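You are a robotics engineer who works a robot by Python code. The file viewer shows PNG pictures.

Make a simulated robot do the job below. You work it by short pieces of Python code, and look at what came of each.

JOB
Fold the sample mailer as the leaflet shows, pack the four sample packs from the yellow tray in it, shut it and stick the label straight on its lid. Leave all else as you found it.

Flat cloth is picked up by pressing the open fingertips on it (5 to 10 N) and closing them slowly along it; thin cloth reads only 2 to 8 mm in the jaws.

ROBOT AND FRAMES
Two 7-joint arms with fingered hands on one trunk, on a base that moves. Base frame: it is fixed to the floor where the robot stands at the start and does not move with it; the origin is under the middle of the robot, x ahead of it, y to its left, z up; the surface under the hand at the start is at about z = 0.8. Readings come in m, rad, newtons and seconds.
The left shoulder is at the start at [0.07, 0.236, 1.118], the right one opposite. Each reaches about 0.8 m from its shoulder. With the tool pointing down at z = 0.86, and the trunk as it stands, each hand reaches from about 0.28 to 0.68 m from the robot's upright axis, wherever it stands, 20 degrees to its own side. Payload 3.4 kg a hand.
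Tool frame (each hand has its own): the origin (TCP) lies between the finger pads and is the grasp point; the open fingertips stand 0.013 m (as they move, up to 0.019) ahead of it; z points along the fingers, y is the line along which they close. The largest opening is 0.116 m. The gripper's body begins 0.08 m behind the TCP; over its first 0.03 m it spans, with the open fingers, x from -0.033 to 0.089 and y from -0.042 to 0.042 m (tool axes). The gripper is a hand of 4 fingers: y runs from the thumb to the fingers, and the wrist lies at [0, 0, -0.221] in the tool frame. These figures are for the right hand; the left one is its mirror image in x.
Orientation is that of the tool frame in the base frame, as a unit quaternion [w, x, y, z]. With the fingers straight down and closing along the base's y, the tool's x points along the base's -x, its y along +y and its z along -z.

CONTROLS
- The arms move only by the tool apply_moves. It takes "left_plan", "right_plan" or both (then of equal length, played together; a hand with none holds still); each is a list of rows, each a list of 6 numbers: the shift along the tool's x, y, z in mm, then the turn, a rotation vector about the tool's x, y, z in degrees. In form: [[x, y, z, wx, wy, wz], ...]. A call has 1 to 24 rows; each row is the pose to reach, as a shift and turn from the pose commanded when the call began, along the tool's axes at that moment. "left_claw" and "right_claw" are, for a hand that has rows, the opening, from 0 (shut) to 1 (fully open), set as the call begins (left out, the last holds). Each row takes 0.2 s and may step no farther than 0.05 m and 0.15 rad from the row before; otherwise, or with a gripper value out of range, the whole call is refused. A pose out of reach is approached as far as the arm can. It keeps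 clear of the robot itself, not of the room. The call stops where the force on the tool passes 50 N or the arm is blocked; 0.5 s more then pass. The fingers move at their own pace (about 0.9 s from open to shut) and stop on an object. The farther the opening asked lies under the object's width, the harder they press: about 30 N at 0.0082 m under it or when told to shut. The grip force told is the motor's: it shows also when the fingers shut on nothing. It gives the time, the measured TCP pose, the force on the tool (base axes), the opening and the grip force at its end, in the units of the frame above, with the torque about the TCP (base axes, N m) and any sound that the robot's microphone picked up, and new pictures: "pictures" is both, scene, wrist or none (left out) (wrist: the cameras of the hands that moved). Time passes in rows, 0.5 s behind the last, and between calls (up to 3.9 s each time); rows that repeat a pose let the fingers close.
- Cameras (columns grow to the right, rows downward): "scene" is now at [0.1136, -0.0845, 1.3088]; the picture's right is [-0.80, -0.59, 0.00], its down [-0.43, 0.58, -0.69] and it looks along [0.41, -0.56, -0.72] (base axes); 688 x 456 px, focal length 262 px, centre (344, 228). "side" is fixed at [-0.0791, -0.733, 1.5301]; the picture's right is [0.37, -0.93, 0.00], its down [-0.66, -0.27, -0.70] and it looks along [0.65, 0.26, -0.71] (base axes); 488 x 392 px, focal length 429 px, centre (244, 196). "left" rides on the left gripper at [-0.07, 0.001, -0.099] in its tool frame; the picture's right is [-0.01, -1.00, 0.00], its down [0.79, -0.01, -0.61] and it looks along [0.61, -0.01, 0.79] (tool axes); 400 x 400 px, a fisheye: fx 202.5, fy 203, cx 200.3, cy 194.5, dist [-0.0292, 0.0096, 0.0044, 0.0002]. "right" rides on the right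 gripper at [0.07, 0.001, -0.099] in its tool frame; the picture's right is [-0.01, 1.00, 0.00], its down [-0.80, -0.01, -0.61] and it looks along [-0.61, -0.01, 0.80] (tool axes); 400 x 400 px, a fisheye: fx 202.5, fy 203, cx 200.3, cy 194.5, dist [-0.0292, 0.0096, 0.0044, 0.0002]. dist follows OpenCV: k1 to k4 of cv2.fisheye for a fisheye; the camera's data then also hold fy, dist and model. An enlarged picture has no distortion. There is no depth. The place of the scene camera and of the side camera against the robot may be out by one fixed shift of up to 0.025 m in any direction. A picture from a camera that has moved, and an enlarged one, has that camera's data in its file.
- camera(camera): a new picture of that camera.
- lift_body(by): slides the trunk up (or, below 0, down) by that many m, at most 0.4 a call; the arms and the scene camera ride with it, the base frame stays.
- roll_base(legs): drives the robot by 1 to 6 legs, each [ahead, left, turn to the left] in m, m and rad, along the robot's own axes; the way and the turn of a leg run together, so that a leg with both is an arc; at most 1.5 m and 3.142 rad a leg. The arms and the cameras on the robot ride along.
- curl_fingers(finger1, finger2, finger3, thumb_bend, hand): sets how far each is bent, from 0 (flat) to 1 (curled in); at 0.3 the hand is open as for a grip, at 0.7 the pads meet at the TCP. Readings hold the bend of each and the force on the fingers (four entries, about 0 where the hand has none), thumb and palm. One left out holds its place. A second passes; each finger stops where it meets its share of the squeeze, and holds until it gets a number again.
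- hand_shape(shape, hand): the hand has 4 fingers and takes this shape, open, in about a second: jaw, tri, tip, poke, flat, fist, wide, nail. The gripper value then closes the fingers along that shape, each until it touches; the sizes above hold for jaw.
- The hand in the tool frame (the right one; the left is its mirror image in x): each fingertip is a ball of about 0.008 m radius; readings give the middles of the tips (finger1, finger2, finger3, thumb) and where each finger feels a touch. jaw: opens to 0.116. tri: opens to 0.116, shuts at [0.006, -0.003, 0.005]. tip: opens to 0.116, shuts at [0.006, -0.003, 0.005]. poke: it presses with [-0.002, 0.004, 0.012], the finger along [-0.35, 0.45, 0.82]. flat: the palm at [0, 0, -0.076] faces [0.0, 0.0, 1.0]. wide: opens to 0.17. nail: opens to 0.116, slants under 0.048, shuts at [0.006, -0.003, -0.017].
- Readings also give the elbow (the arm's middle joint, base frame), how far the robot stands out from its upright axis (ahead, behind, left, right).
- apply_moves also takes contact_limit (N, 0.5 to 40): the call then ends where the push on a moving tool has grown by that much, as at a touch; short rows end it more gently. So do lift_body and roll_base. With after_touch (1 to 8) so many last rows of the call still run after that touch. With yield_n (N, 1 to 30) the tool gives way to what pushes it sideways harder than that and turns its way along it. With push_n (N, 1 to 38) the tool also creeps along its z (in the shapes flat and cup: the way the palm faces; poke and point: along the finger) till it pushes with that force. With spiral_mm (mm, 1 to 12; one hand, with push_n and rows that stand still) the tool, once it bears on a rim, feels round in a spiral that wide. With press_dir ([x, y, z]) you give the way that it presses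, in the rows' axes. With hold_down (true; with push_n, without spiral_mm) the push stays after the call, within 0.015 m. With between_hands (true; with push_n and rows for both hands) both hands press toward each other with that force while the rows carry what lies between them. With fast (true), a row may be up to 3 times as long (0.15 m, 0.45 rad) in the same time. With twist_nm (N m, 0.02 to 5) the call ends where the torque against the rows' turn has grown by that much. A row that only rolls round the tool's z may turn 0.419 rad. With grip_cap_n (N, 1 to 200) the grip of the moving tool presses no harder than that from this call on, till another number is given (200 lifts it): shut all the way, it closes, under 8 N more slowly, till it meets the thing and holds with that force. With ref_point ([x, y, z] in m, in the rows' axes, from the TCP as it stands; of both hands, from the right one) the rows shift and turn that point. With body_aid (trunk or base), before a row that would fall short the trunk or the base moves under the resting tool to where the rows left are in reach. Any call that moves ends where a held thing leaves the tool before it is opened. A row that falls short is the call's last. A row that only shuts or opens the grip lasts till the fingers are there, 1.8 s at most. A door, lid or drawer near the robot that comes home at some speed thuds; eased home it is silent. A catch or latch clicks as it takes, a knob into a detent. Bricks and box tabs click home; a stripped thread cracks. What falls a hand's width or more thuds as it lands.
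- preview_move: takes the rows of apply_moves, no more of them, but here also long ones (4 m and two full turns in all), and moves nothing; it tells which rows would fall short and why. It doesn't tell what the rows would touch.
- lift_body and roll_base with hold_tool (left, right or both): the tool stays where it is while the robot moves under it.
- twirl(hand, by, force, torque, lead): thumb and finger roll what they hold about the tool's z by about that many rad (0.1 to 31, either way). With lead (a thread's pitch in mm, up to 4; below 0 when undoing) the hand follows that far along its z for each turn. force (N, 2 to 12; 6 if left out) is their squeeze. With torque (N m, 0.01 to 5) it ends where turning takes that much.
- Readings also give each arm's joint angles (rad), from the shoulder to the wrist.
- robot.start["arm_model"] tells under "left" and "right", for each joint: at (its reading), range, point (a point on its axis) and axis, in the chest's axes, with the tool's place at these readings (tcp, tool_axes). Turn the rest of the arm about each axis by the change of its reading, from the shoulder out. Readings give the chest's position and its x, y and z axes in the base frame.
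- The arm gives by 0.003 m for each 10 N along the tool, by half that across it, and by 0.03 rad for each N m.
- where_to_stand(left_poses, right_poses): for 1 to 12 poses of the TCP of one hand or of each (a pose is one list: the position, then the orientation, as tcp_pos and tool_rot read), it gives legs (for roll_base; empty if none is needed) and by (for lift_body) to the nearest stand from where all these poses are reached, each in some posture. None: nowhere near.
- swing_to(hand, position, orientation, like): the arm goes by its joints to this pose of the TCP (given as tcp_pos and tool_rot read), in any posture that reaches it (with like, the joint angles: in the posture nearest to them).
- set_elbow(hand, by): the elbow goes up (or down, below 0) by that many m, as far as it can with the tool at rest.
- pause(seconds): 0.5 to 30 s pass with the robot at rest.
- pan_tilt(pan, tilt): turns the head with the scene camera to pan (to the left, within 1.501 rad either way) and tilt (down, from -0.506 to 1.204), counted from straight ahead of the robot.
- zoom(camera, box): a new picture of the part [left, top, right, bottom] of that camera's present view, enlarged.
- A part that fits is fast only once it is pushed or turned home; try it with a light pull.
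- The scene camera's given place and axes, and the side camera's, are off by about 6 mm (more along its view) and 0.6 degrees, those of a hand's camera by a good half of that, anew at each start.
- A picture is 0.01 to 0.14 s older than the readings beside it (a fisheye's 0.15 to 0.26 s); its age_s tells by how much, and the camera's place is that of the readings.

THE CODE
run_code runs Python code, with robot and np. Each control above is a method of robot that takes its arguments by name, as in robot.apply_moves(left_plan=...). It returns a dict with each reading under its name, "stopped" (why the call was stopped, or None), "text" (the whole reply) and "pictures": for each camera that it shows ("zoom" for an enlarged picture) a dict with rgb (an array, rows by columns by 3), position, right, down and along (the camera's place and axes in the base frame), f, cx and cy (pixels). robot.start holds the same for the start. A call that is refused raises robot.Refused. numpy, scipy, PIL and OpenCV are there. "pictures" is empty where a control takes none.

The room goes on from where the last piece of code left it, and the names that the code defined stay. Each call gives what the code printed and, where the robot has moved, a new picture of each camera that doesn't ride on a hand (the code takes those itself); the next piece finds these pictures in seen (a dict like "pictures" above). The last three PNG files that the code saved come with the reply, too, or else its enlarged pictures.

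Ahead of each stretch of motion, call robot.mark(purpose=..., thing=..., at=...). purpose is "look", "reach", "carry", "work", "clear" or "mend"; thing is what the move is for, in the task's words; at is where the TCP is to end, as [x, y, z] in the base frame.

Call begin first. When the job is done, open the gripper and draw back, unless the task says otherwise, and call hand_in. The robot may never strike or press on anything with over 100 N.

Request:
begin()

```text
The code runs in /workdir/runs/start0.
time: 0.0
left_tcp_pos: [0.5028, -0.0498, 1.0244]
left_tool_rot: [0.0, 0.0, 1.0, 0.001]
left_contact_force: [0.7, -0.2, -0.3]
left_torque: [0.01, -0.02, -0.01]
left_gripper_width: 0.1157
left_grasp_force: 0.0
left_shape: jaw
left_bend: [0.3, 0.3, 0.3, 0.3]
left_finger forces: [0.0, 0.0, 0.1, 0.0, 0.1, 0.1]
left_fingertips: [[-0.0194, 0.0658, 0.0053], [0.0195, 0.0667, 0.0051], [0.0194, -0.0667, 0.0057], [-0.0184, -0.0659, 0.0048]]
left_joint angles: [1.738, -0.033, -1.37, 1.03, -1.527, 1.822, -0.485]
left_elbow: [0.339, 0.1983, 1.1689]
right_tcp_pos: [0.3355, -0.4698, 0.9216]
right_tool_rot: [0.0, 0.002, 1.0, 0.0]
right_contact_force: [-0.1, -0.4, 0.2]
right_torque: [0.01, 0.01, 0.0]
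right_gripper_width: 0.1159
right_grasp_force: 0.1
right_shape: jaw
right_bend: [0.3, 0.3, 0.3, 0.3]
right_finger forces: [0.0, 0.1, 0.0, 0.0, 0.0, 0.1]
right_fingertips: [[0.0193, 0.0668, 0.0049], [-0.0195, 0.0659, 0.0051], [-0.0189, -0.066, 0.0052], [0.0184, -0.0659, 0.0044]]
right_joint angles: [0.442, 2.061, -0.642, 2.037, 1.911, -1.251, -1.415]
right_elbow: [0.0415, -0.4851, 1.2293]
trunk travel left (down, up): [-0.625, 0.315]
robot x, y, heading: [0.0005, -0.0021, -0.0]
stands out: [0.598, 0.263, 0.289, 0.554]
chest position: [0.0023, -0.0011, 1.1198]
chest axes: [[1.0, 0.0, -0.0023], [0.0, 1.0, 0.0019], [0.0023, -0.0019, 1.0]]
head pan, tilt: [-0.935, 0.803]
at 0 s; pictures: scene, side
```

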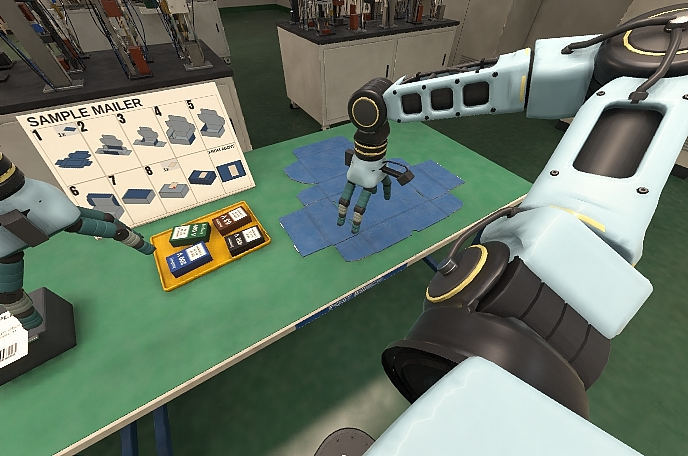

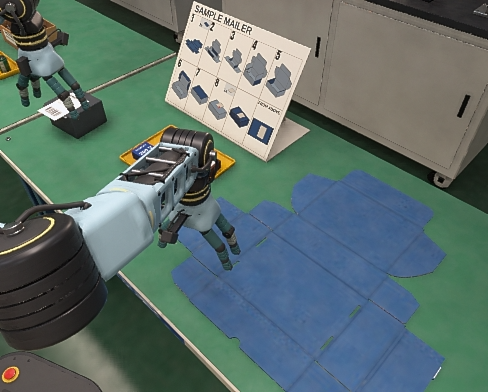

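```python
import json, os
from PIL import Image
print(robot.start.keys())
print(robot.start['arm_model'])
for k,v in robot.start['pictures'].items():
    print(k,{a:b for a,b in v.items() if a!='rgb'})
z=robot.zoom(camera='scene',box=[10,70,260,236])
print({a:b for a,b in z['pictures']['zoom'].items() if a!='rgb'}, z['pictures']['zoom']['rgb'].shape)
z2=robot.zoom(camera='side',box=[160,0,320,165])
print(z['text'])
```

```text
dict_keys(['stopped', 'text', 'time', 'left_tcp_pos', 'left_tool_rot', 'left_contact_force', 'left_torque', 'left_gripper_width', 'left_grasp_force', 'left_shape', 'left_bend', 'left_finger forces', 'left_fingertips', 'left_joint angles', 'left_elbow', 'right_tcp_pos', 'right_tool_rot', 'right_contact_force', 'right_torque', 'right_gripper_width', 'right_grasp_force', 'right_shape', 'right_bend', 'right_finger forces', 'right_fingertips', 'right_joint angles', 'right_elbow', 'trunk travel left (down, up)', 'robot x, y, heading', 'stands out', 'chest position', 'chest axes', 'head pan, tilt', 'pictures', 'arm_model'])
{'left': {'at': [1.738, -0.03299, -1.36956, 1.02992, -1.52646, 1.82195, -0.48538], 'range': [[-1.15192, 2.96706], [-0.40143, 2.56563], [-2.56563, 2.56563], [0.03491, 2.51327], [-2.86234, 2.86234], [-2.00713, 2.00713], [-3.00197, 3.00197]], 'point': [[0.0674, 0.1713, -0.0001], [0.0674, 0.2382, -0.0002], [0.1483, 0.2355, 0.0136], [0.335, 0.2012, 0.0515], [0.404, 0.1317, 0.0773], [0.4971, -0.0449, 0.1295], [0.4973, -0.0451, 0.0745]], 'axis': [[0.0, -1.0, 0.0019], [-0.1687, 0.0018, 0.9857], [-0.9851, 0.0326, -0.1687], [0.1588, -0.2016, -0.9665], [-0.451, 0.856, -0.2527], [0.8844, 0.4667, 0.0022], [-0.0039, 0.0028, 1.0]], 'slides': [False, False, False, False, False, False, False], 'tcp': [0.4979, -0.0456, -0.092], 'tool_axes': [[-1.0, -0.0001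, -0.0039], [-0.0001, 1.0, -0.0028], [0.0039, -0.0028, -1.0]]}, 'right': {'at': [0.44139, 2.06158, -0.6428, 2.0361, 1.91114, -1.25158, -1.41564], 'range': [[-1.15192, 2.96706], [-0.40143, 2.56563], [-2.56563, 2.56563], [0.03491, 2.51327], [-2.86234, 2.86234], [-2.00713, 2.00713], [-3.00197, 3.00197]], 'point': [[0.0674, -0.1671, 0.0006], [0.0674, -0.234, 0.0007], [0.0508, -0.3063, 0.0357], [0.0393, -0.4831, 0.1137], [0.1376, -0.4955, 0.0928], [0.3316, -0.466, 0.0286], [0.3318, -0.4663, -0.0264]], 'axis': [[0.0, -1.0, 0.0019], [-0.9032, -0.0008, -0.4292], [-0.2023, -0.8812, 0.4273], [0.2384, 0.3789, 0.8942], [0.9397, 0.1427, -0.3109], [0.1517, -0.9884, 0.005], [0.0038, -0.0045, -1.0]], 'slides': [False, False, False, False, False, False, False], 'tcp': [0.3324, -0.467, -0.1928], 'tool_axes': [[-1.0, 0.0028, -0.0039], [0.0028, 1.0, -0.0045], [0.0038, -0.0045, -1.0]]}}
scene {'position': array([ 0.1136, -0.0845,  1.3088]), 'right': array([-8.047e-01, -5.937e-01,  7.000e-04]), 'down': array([-0.4287,  0.5802, -0.6926]), 'along': array([ 0.4107, -0.5576, -0.7214]), 'f': 261.6, 'cx': 344.0, 'cy': 228.0, 'age_s': 0.091}
right {'position': array([ 0.2657, -0.4696,  1.0202]), 'right': array([1.110e-02, 9.999e-01, 6.000e-04]), 'down': array([ 0.795 , -0.0091,  0.6066]), 'along': array([ 0.6065, -0.0062, -0.795 ]), 'f': 202.5, 'cx': 200.3, 'cy': 194.5, 'fy': 203.0, 'dist': array([-0.0292,  0.0096,  0.0044,  0.0002]), 'model': 'fisheye', 'age_s': 0.206}
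left {'position': array([ 0.5718, -0.0487,  1.1235]), 'right': array([ 9.5e-03, -1.0e+00, -3.0e-04]), 'down': array([-0.7943, -0.0078,  0.6074]), 'along': array([-0.6074, -0.0055, -0.7944]), 'f': 202.5, 'cx': 200.3, 'cy': 194.5, 'fy': 203.0, 'dist': array([-0.0292,  0.0096,  0.0044,  0.0002]), 'model': 'fisheye', 'age_s': 0.247}
side {'position': array([-0.0791, -0.733 ,  1.5301]), 'right': array([ 0.3735, -0.9276,  0.    ]), 'down': array([-0.659 , -0.2653, -0.7038]), 'along': array([ 0.6529,  0.2628, -0.7104]), 'f': 428.8, 'cx': 244.0, 'cy': 196.0, 'age_s': 0.105}
{'position': array([ 0.1136, -0.0845,  1.3088]), 'right': array([-8.047e-01, -5.937e-01,  7.000e-04]), 'down': array([-0.4287,  0.5802, -0.6926]), 'along': array([ 0.4107, -0.5576, -0.7214]), 'f': 718.6, 'cx': 918.1, 'cy': 434.0, 'age_s': 0.091} (456, 688, 3)
2.75 times; it has an f, cx and cy of its own
at 0 s; pictures: 002_zoom.png, 003_zoom.png
```

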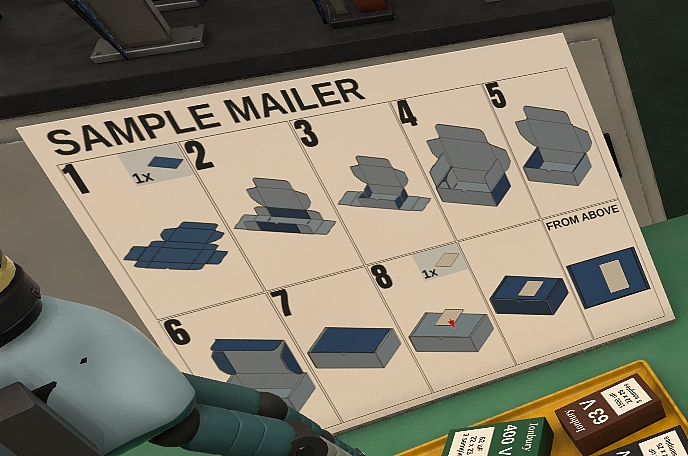

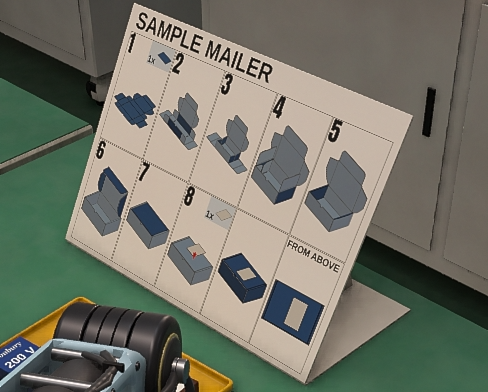

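```python
def Z(cam,box,name=None):
    r=robot.zoom(camera=cam,box=box)
    p=r['pictures']['zoom']
    if name: Image.fromarray(p['rgb']).save(name)
    return p
a=Z('scene',[48,120,138,180],'a.png')
b=Z('scene',[125,95,235,168],'b.png')
c=Z('scene',[75,160,165,220],'c.png')
```

```text
at 0 s; pictures: a.png, b.png, c.png
```

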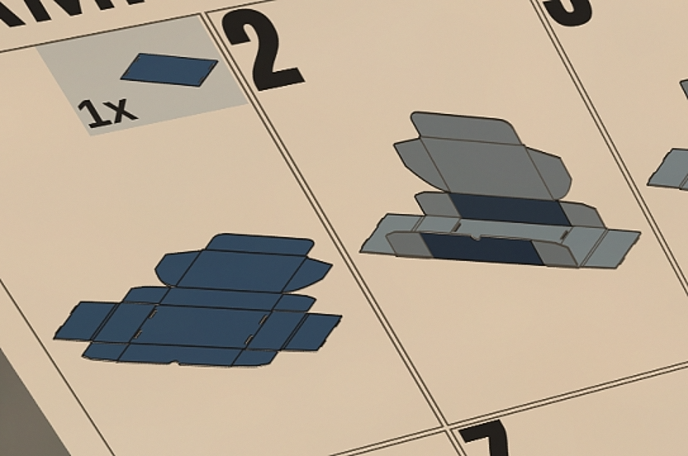

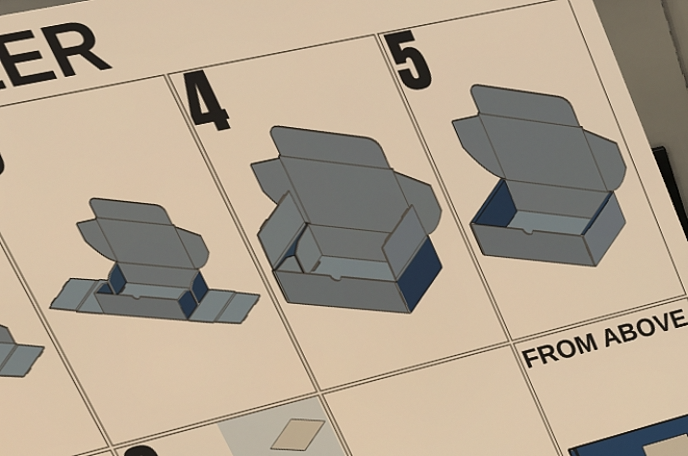

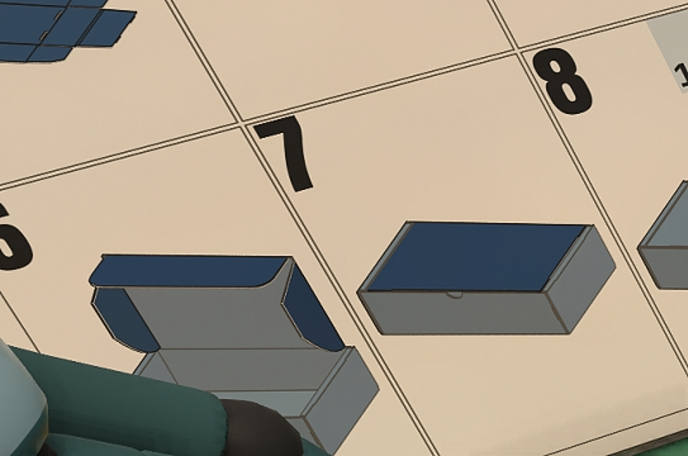

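```python
a=Z('scene',[150,135,255,205],'a.png')
b=Z('scene',[265,120,475,270],'b.png')
c=Z('side',[160,150,460,392],'c.png')
```

```text
at 0 s; pictures: a.png, b.png, c.png
```

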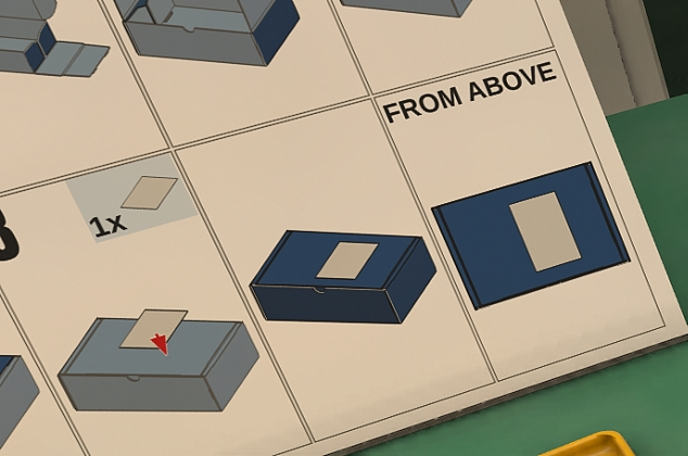

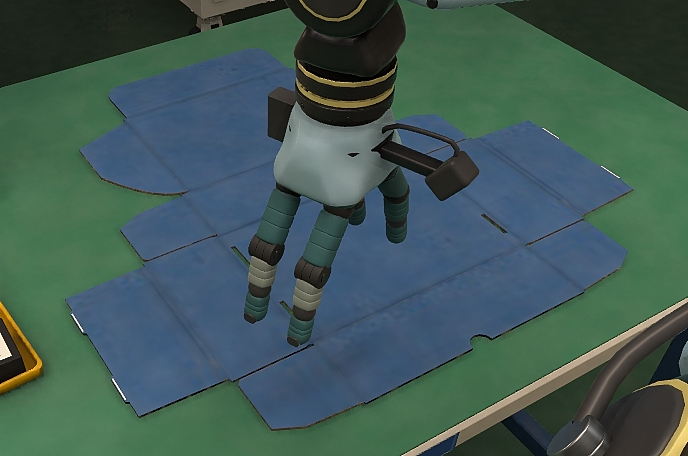

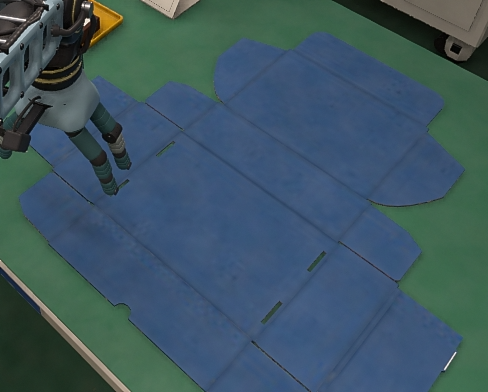

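```python
for k in ['left','right']:
    p=robot.camera(camera=k)['pictures'][k]
    Image.fromarray(p['rgb']).resize((800,800),Image.LANCZOS).save(k+'.png')
c=Z('side',[0,50,150,170],'c.png')
```

```text
at 0 s; pictures: left.png, right.png, c.png
```

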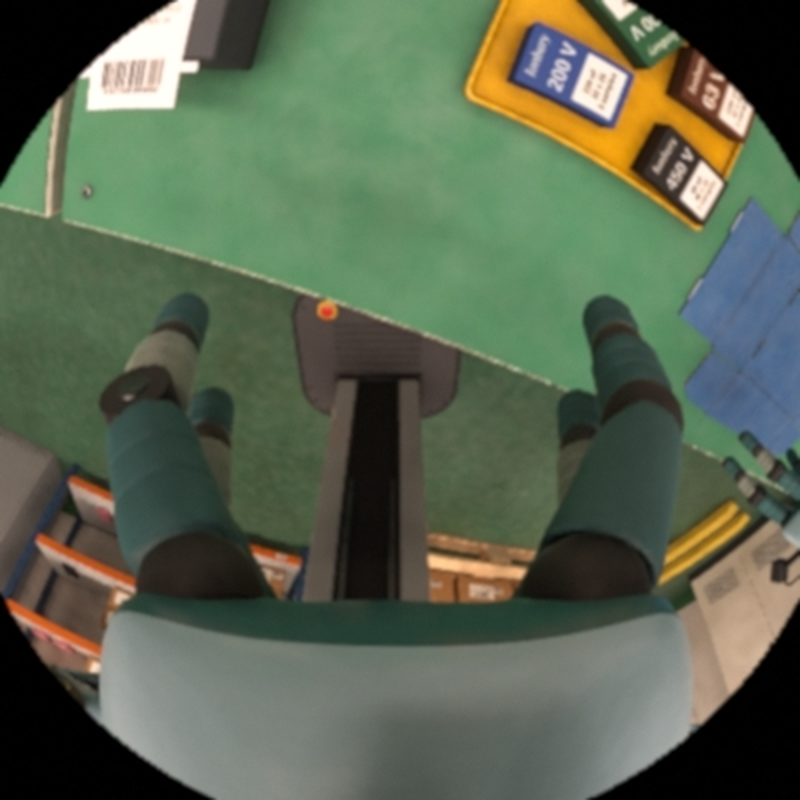

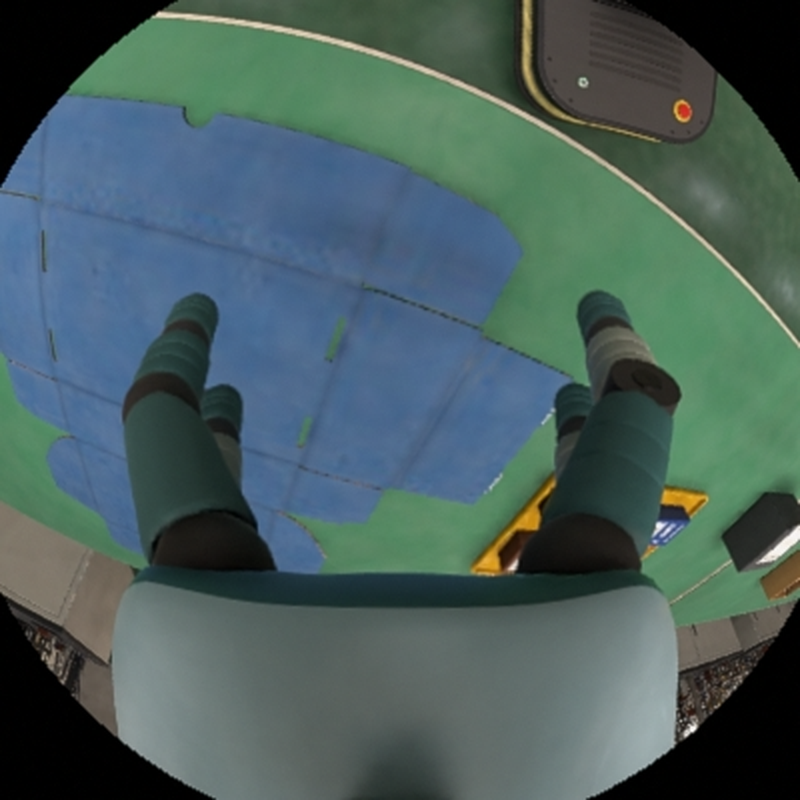

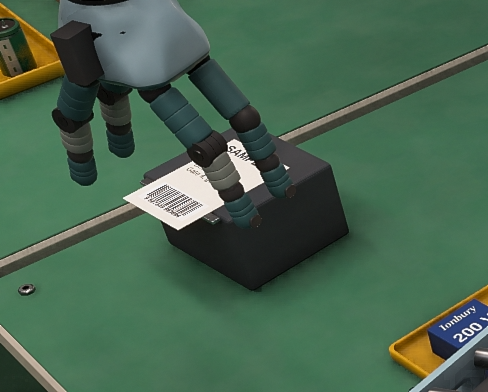

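```python
import cv2
from scipy.spatial.transform import Rotation as Rot
def proj(p,P):
    P=np.asarray(P,float); d=P-np.asarray(p['position'])
    x=d@p['right']; y=d@p['down']; z=d@p['along']
    if p.get('model')=='fisheye':
        r=np.hypot(x,y); th=np.arctan2(r,z); k=p['dist']
        td=th*(1+k[0]*th**2+k[1]*th**4+k[2]*th**6+k[3]*th**8)
        s=td/np.maximum(r,1e-9)
        return np.stack([p['cx']+p['f']*x*s,p['cy']+p['fy']*y*s],-1)
    z=np.where(z>1e-6,z,np.nan)
    return np.stack([p['cx']+p['f']*x/z,p['cy']+p.get('fy',p['f'])*y/z],-1)
def ray(p,u,v):
    a=(u-p['cx'])/p['f']; b=(v-p['cy'])/p.get('fy',p['f'])
    if p.get('model')=='fisheye':
        td=np.hypot(a,b); th=td; k=p['dist']
        for i in range(20):
            th=td/(1+k[0]*th**2+k[1]*th**4+k[2]*th**6+k[3]*th**8)
        s=np.sin(th)/max(td,1e-9)
        d=a*s*p['right']+b*s*p['down']+np.cos(th)*p['along']
    else:
        d=a*p['right']+b*p['down']+p['along']
    return d/np.linalg.norm(d)
def onz(p,u,v,z):
    d=ray(p,u,v); o=np.asarray(p['position'])
    return o+d*(z-o[2])/d[2]
def tri(obs):
    A=np.zeros((3,3)); b=np.zeros(3)
    for p,u,v in obs:
        d=ray(p,u,v); M=np.eye(3)-np.outer(d,d); A+=M; b+=M@np.asarray(p['position'])
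    X=np.linalg.solve(A,b)
    return X,[np.round(proj(p,X)-[u,v],1) for p,u,v in obs]
def ortho(p,z,x0,x1,y0,y1,res=0.001,R=np.eye(3),O=np.zeros(3)):
    # image up = +x, left = +y
    xs=np.arange(x1,x0,-res); ys=np.arange(y1,y0,-res)
    X,Y=np.meshgrid(xs,ys,indexing='ij')
    P=np.stack([X,Y,np.full_like(X,z)],-1)@R.T+O
    uv=np.nan_to_num(proj(p,P),nan=-100).astype(np.float32)
    return cv2.remap(p['rgb'],uv[...,0]-0.5,uv[...,1]-0.5,cv2.INTER_CUBIC)
def grid(im,x0,x1,y0,y1,res,step=0.05):
    im=im.copy()
    for x in np.arange(np.ceil(x0/step)*step,x1,step):
        r=int(round((x1-x)/res)); cv2.line(im,(0,r),(12,r),(255,255,0),1); cv2.putText(im,'%.2f'%x,(14,r+4),0,0.4,(255,255,0),1)
        for y in np.arange(np.ceil(y0/step)*step,y1,step):
            c=int(round((y1-y)/res)); cv2.circle(im,(c,r),1,(255,255,0),-1)
    for y in np.arange(np.ceil(y0/step)*step,y1,step):
        c=int(round((y1-y)/res)); cv2.putText(im,'%.2f'%y,(c-16,12),0,0.35,(255,255,0),1)
    return im
def save(im,n): Image.fromarray(im).save(n)
S0=robot.start['pictures']
zs=Z('scene',[265,120,475,270]); zd=Z('side',[160,150,460,392]); 
ext=(0.1,0.75,-0.95,-0.15)
for n,p in [('a.png',zs),('b.png',zd),('c.png',S0['right'])]:
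    save(grid(ortho(p,0.8,*ext,res=0.0008),*ext,0.0008),n)
```

```text
at 0 s; pictures: a.png, b.png, c.png
```

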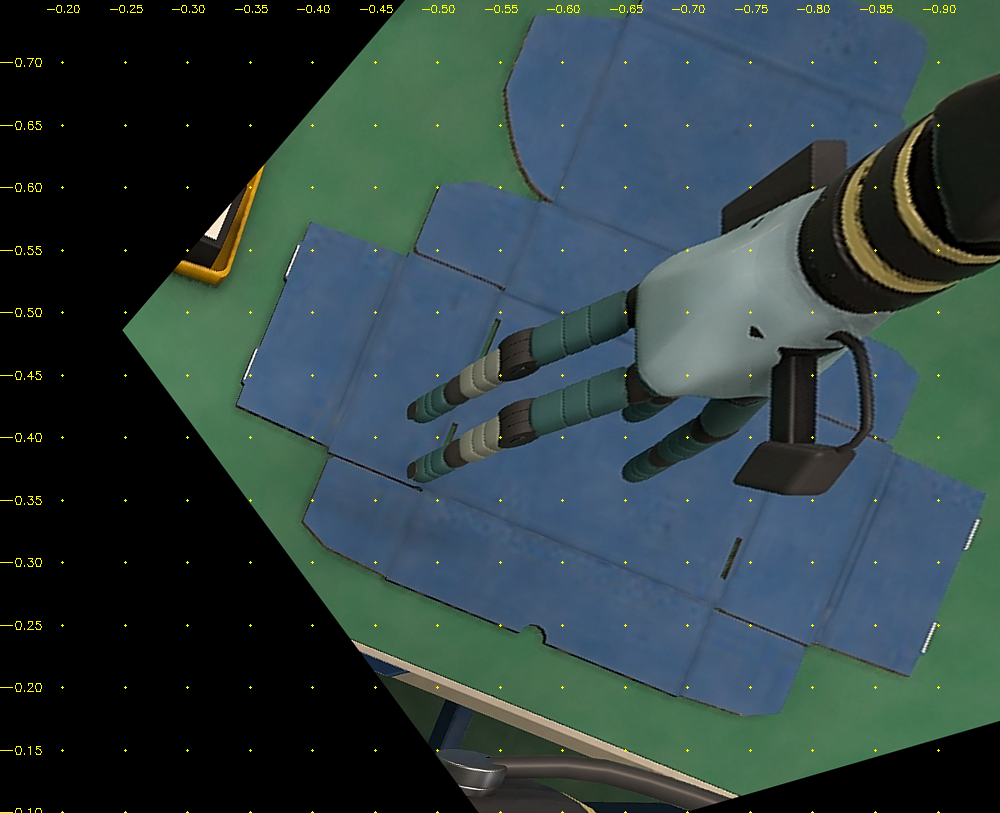

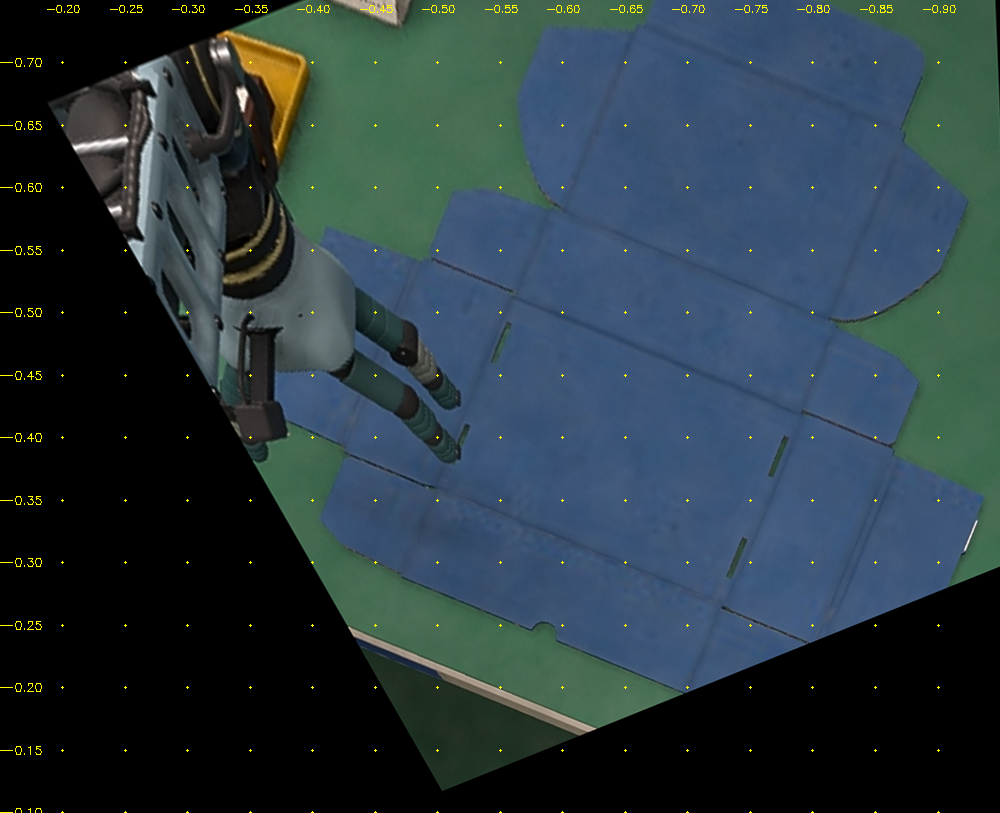

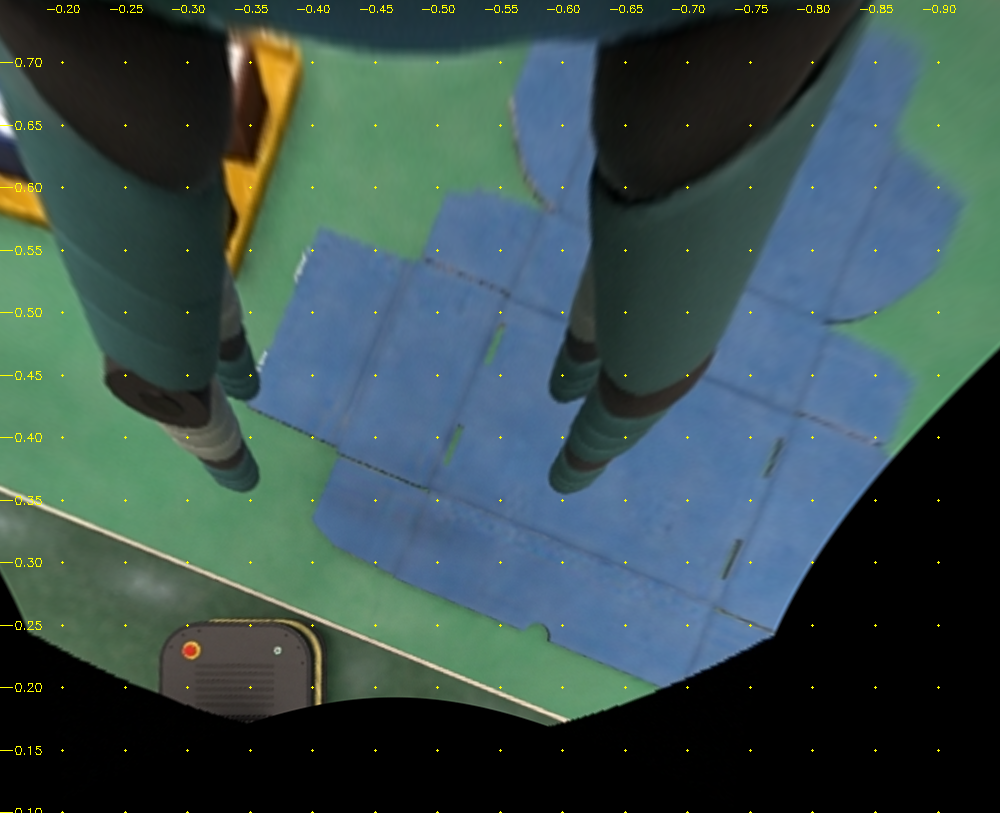

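```python
def Rz(d):
    return Rot.from_euler('z',d,degrees=True).as_matrix()
RB=Rz(-22.2); OB=np.array([0.39,-0.64,0.0])
ext=(-0.24,0.44,-0.34,0.34)
for n,p in [('a.png',zs),('b.png',zd),('c.png',S0['right'])]:
    save(grid(ortho(p,0.802,*ext,res=0.0006,R=RB,O=OB),*ext,0.0006),n)
```

```text
at 0 s; pictures: a.png, b.png, c.png
```

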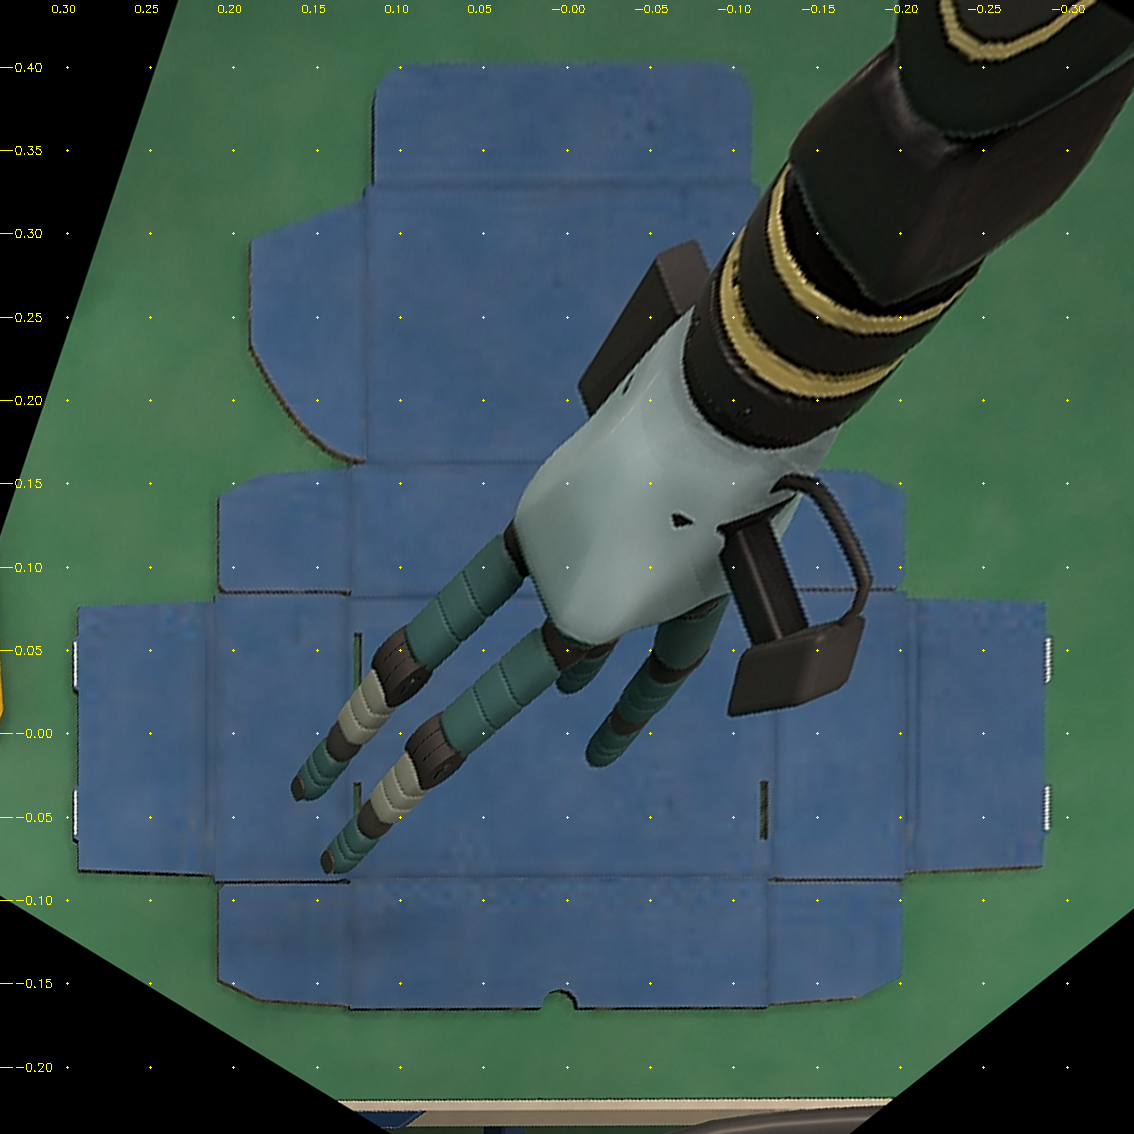

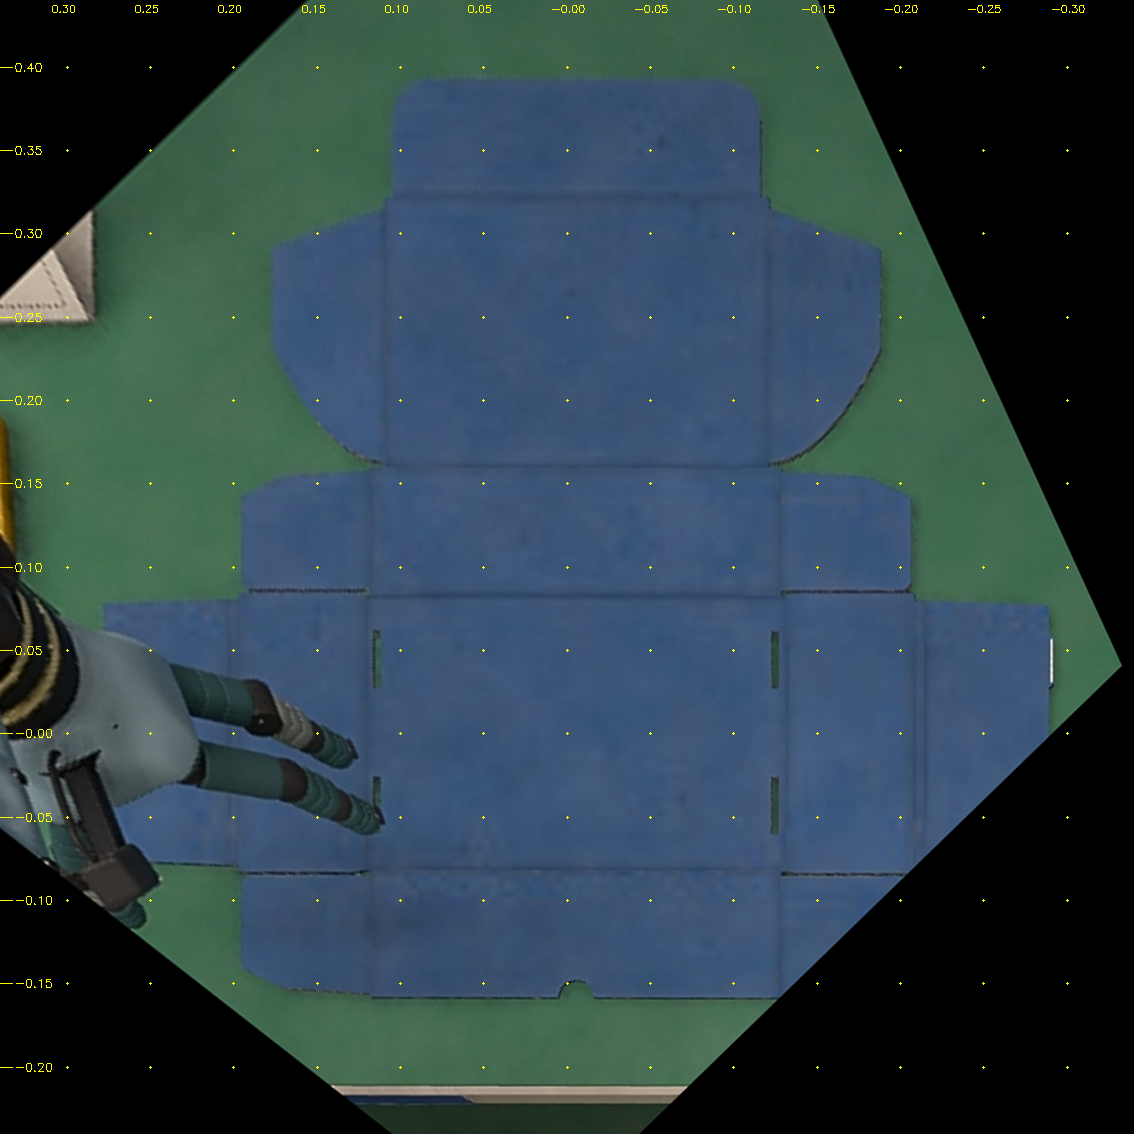

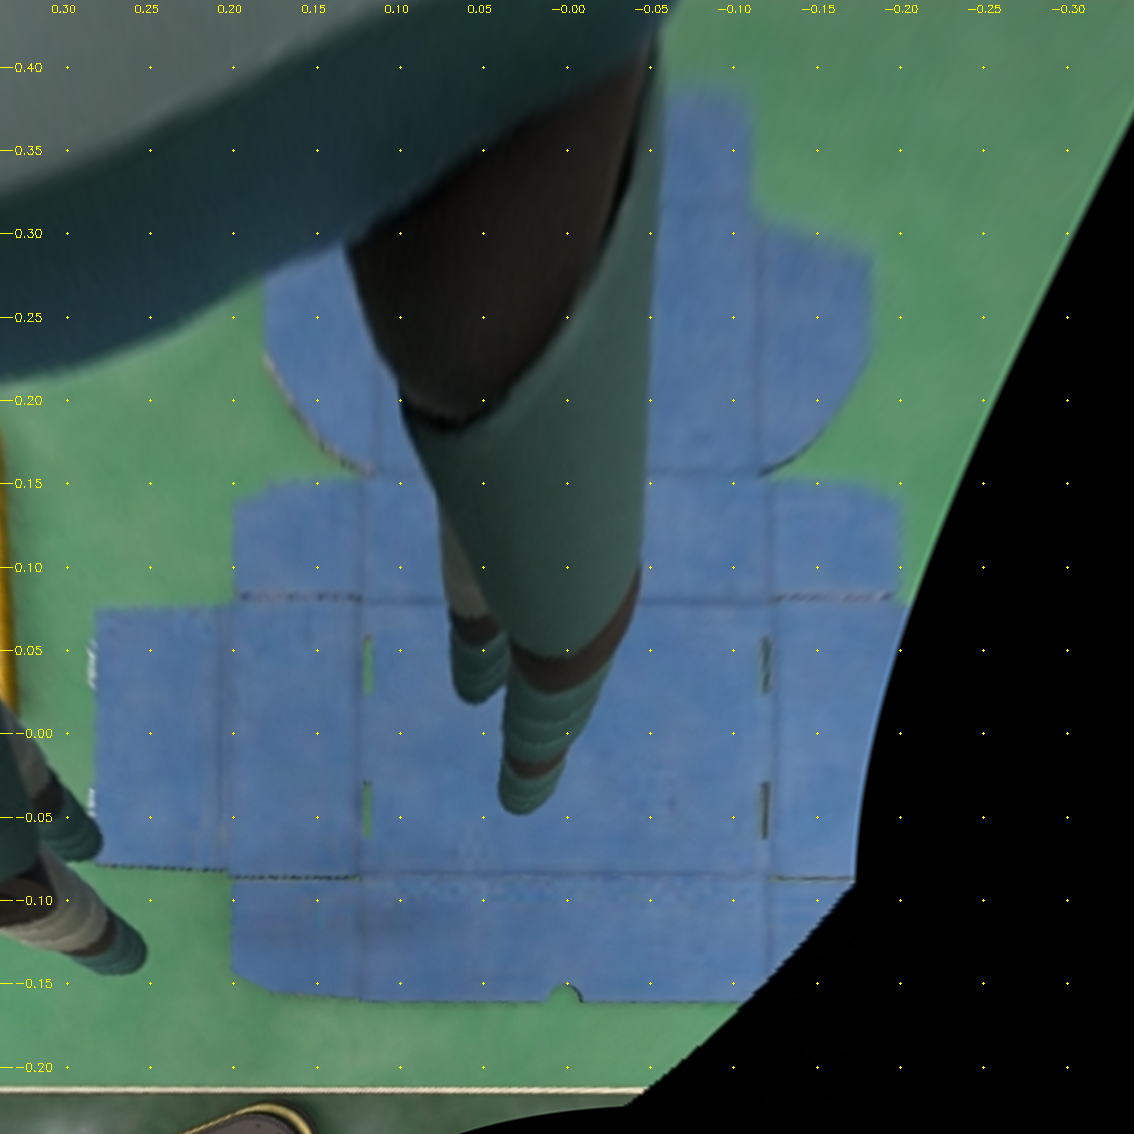

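```python
a=Z('scene',[325,195,375,240],'a.png')
b=Z('scene',[272,200,342,262],'b.png')
c=Z('scene',[385,195,470,250],'c.png')
```

```text
at 0 s; pictures: a.png, b.png, c.png
```

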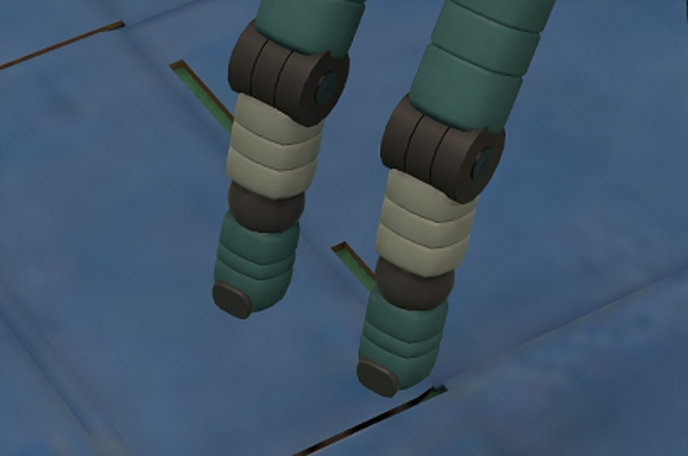

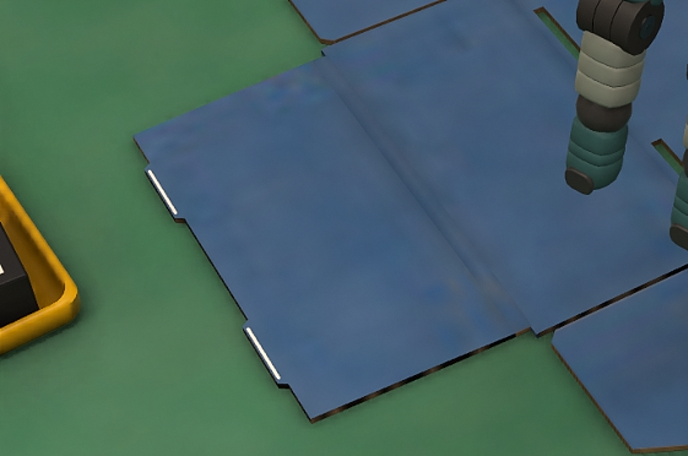

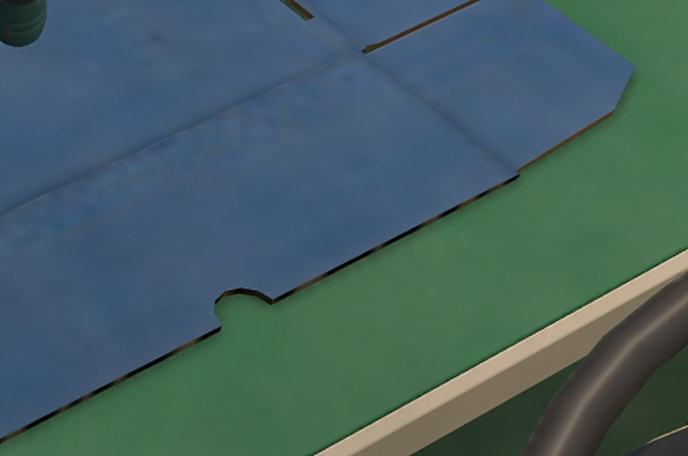

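```python
a=Z('scene',[140,190,290,300],'a.png')
b=Z('scene',[275,125,375,200],'b.png')
c=Z('side',[370,230,470,392],'c.png')
```

```text
at 0 s; pictures: a.png, b.png, c.png
```

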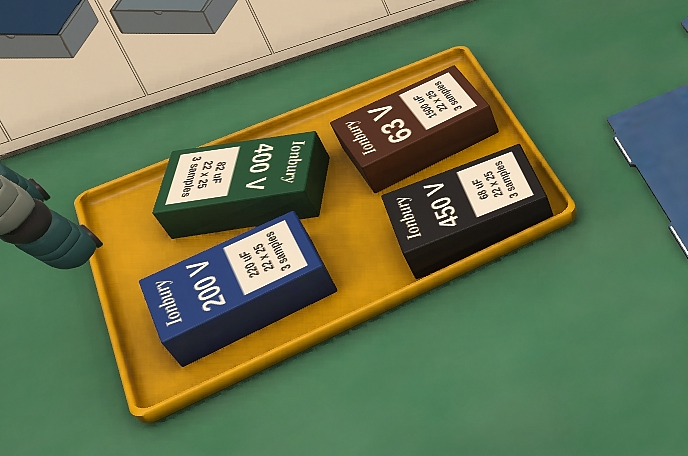

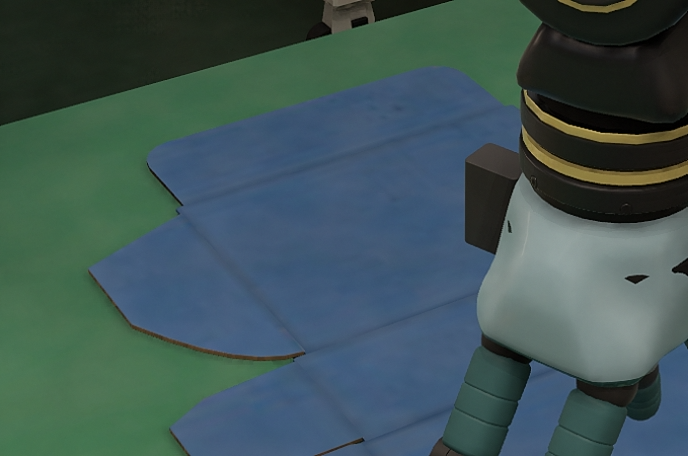

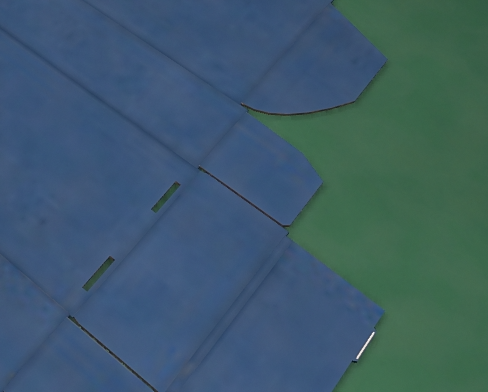

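```python
def onplane(p,u,v,P0,n):
    d=ray(p,u,v); o=np.asarray(p['position']); n=np.asarray(n,float)
    return o+d*((np.asarray(P0)-o)@n)/(d@n)
def q2R(q): return Rot.from_quat([q[1],q[2],q[3],q[0]]).as_matrix()
def R2q(R):
    q=Rot.from_matrix(R).as_quat(); return [q[3],q[0],q[1],q[2]]
st=robot.start
Rr=q2R(st['right_tool_rot']); Pr=np.array(st['right_tcp_pos'])
for nm,(u,v) in dict(mcp=(337,208),pip=(313,272),dip=(303,312),tip=(298,336),nail=(293,342)).items():
    X=onplane(zs,u,v,Pr+Rr@[0.019,0,0],Rr[:,0]); print(nm,np.round(Rr.T@(X-Pr),4))
print([np.round(proj(zs,Pr+Rr@np.array(t)),1) for t in st['right_fingertips']])
sc=robot.camera(camera='scene')['pictures']['scene']
ext=(-0.35,0.6,-0.6,1.0)
save(grid(ortho(sc,0.802,*ext,res=0.0014,R=RB,O=OB),*ext,0.0014,0.1),'a.png')
sd=robot.camera(camera='side')['pictures']['side']
save(grid(ortho(sd,0.802,*ext,res=0.0014,R=RB,O=OB),*ext,0.0014,0.1),'b.png')
c=Z('scene',[60,230,500,456],'c.png')
```

```text
mcp [ 0.019   0.0327 -0.0763]
pip [ 0.019   0.0568 -0.0392]
dip [ 0.019   0.0665 -0.0101]
tip [0.019  0.0713 0.0092]
nail [0.019  0.0771 0.0102]
[array([302.3, 328.1]), array([257.8, 303.8]), array([358.1, 211.3]), array([399. , 228.3])]
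at 0 s; pictures: a.png, b.png, c.png
```

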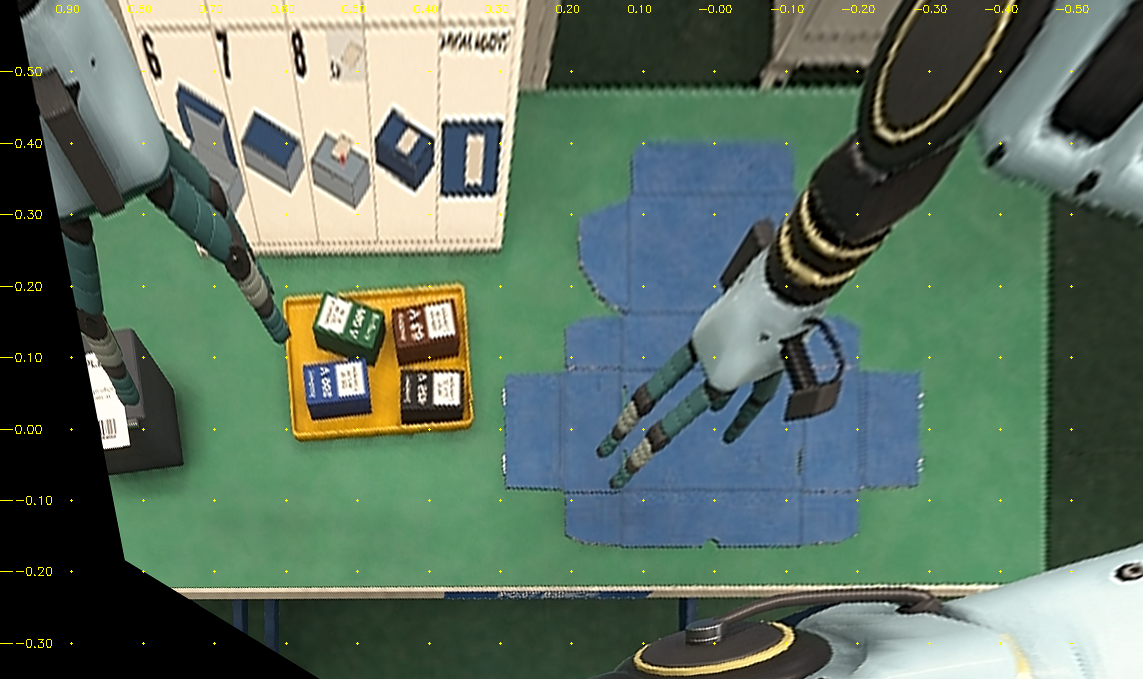

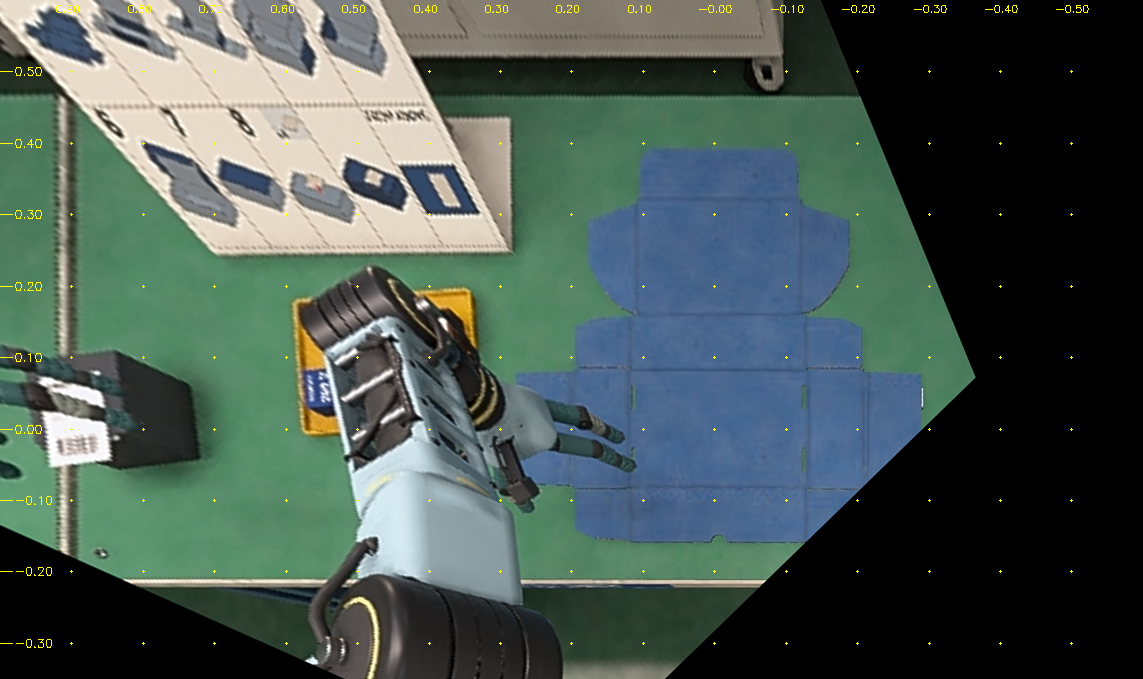

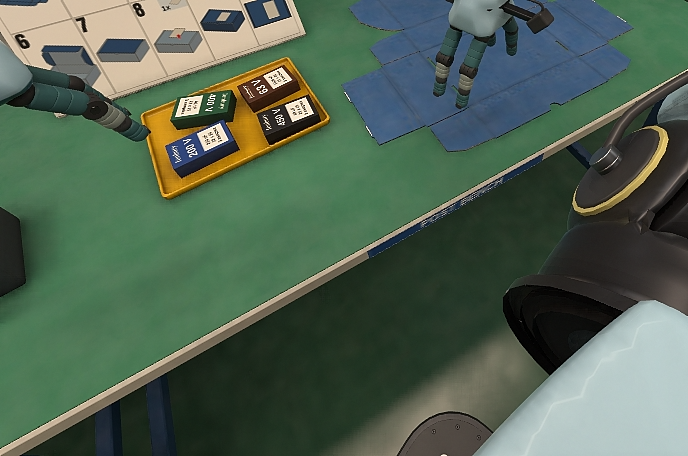

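```python
a=Z('right',[275,130,335,190],'a.png')
b=Z('side',[210,235,250,275],'b.png')
c=Z('scene',[115,220,165,262],'c.png')
```

```text
at 0 s; pictures: a.png, b.png, c.png
```

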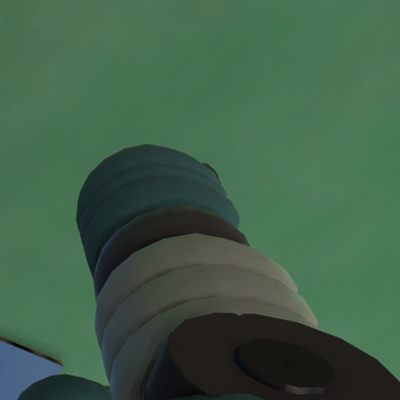

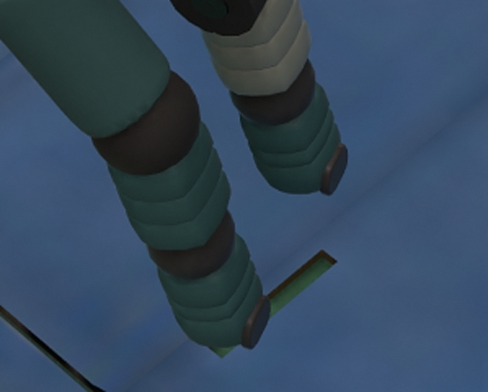

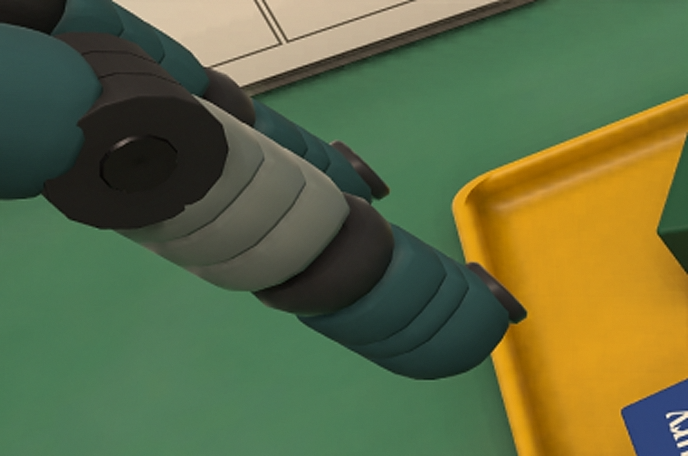

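```python
Rl=q2R(st['left_tool_rot']); Pl=np.array(st['left_tcp_pos'])
# plane image: up=-z tool, left=+y tool
Rp=np.stack([-Rl[:,2],Rl[:,1],Rl[:,0]],1)
ext=(-0.03,0.05,-0.10,-0.02)
im=ortho(c,0.0194,*ext,res=0.0001,R=Rp,O=Pl)
for k in range(0,800,50):
    for j in range(0,800,50): cv2.circle(im,(k,j),1,(255,255,0),-1)
save(im,'a.png')
```

```text
at 0 s; pictures: a.png
```

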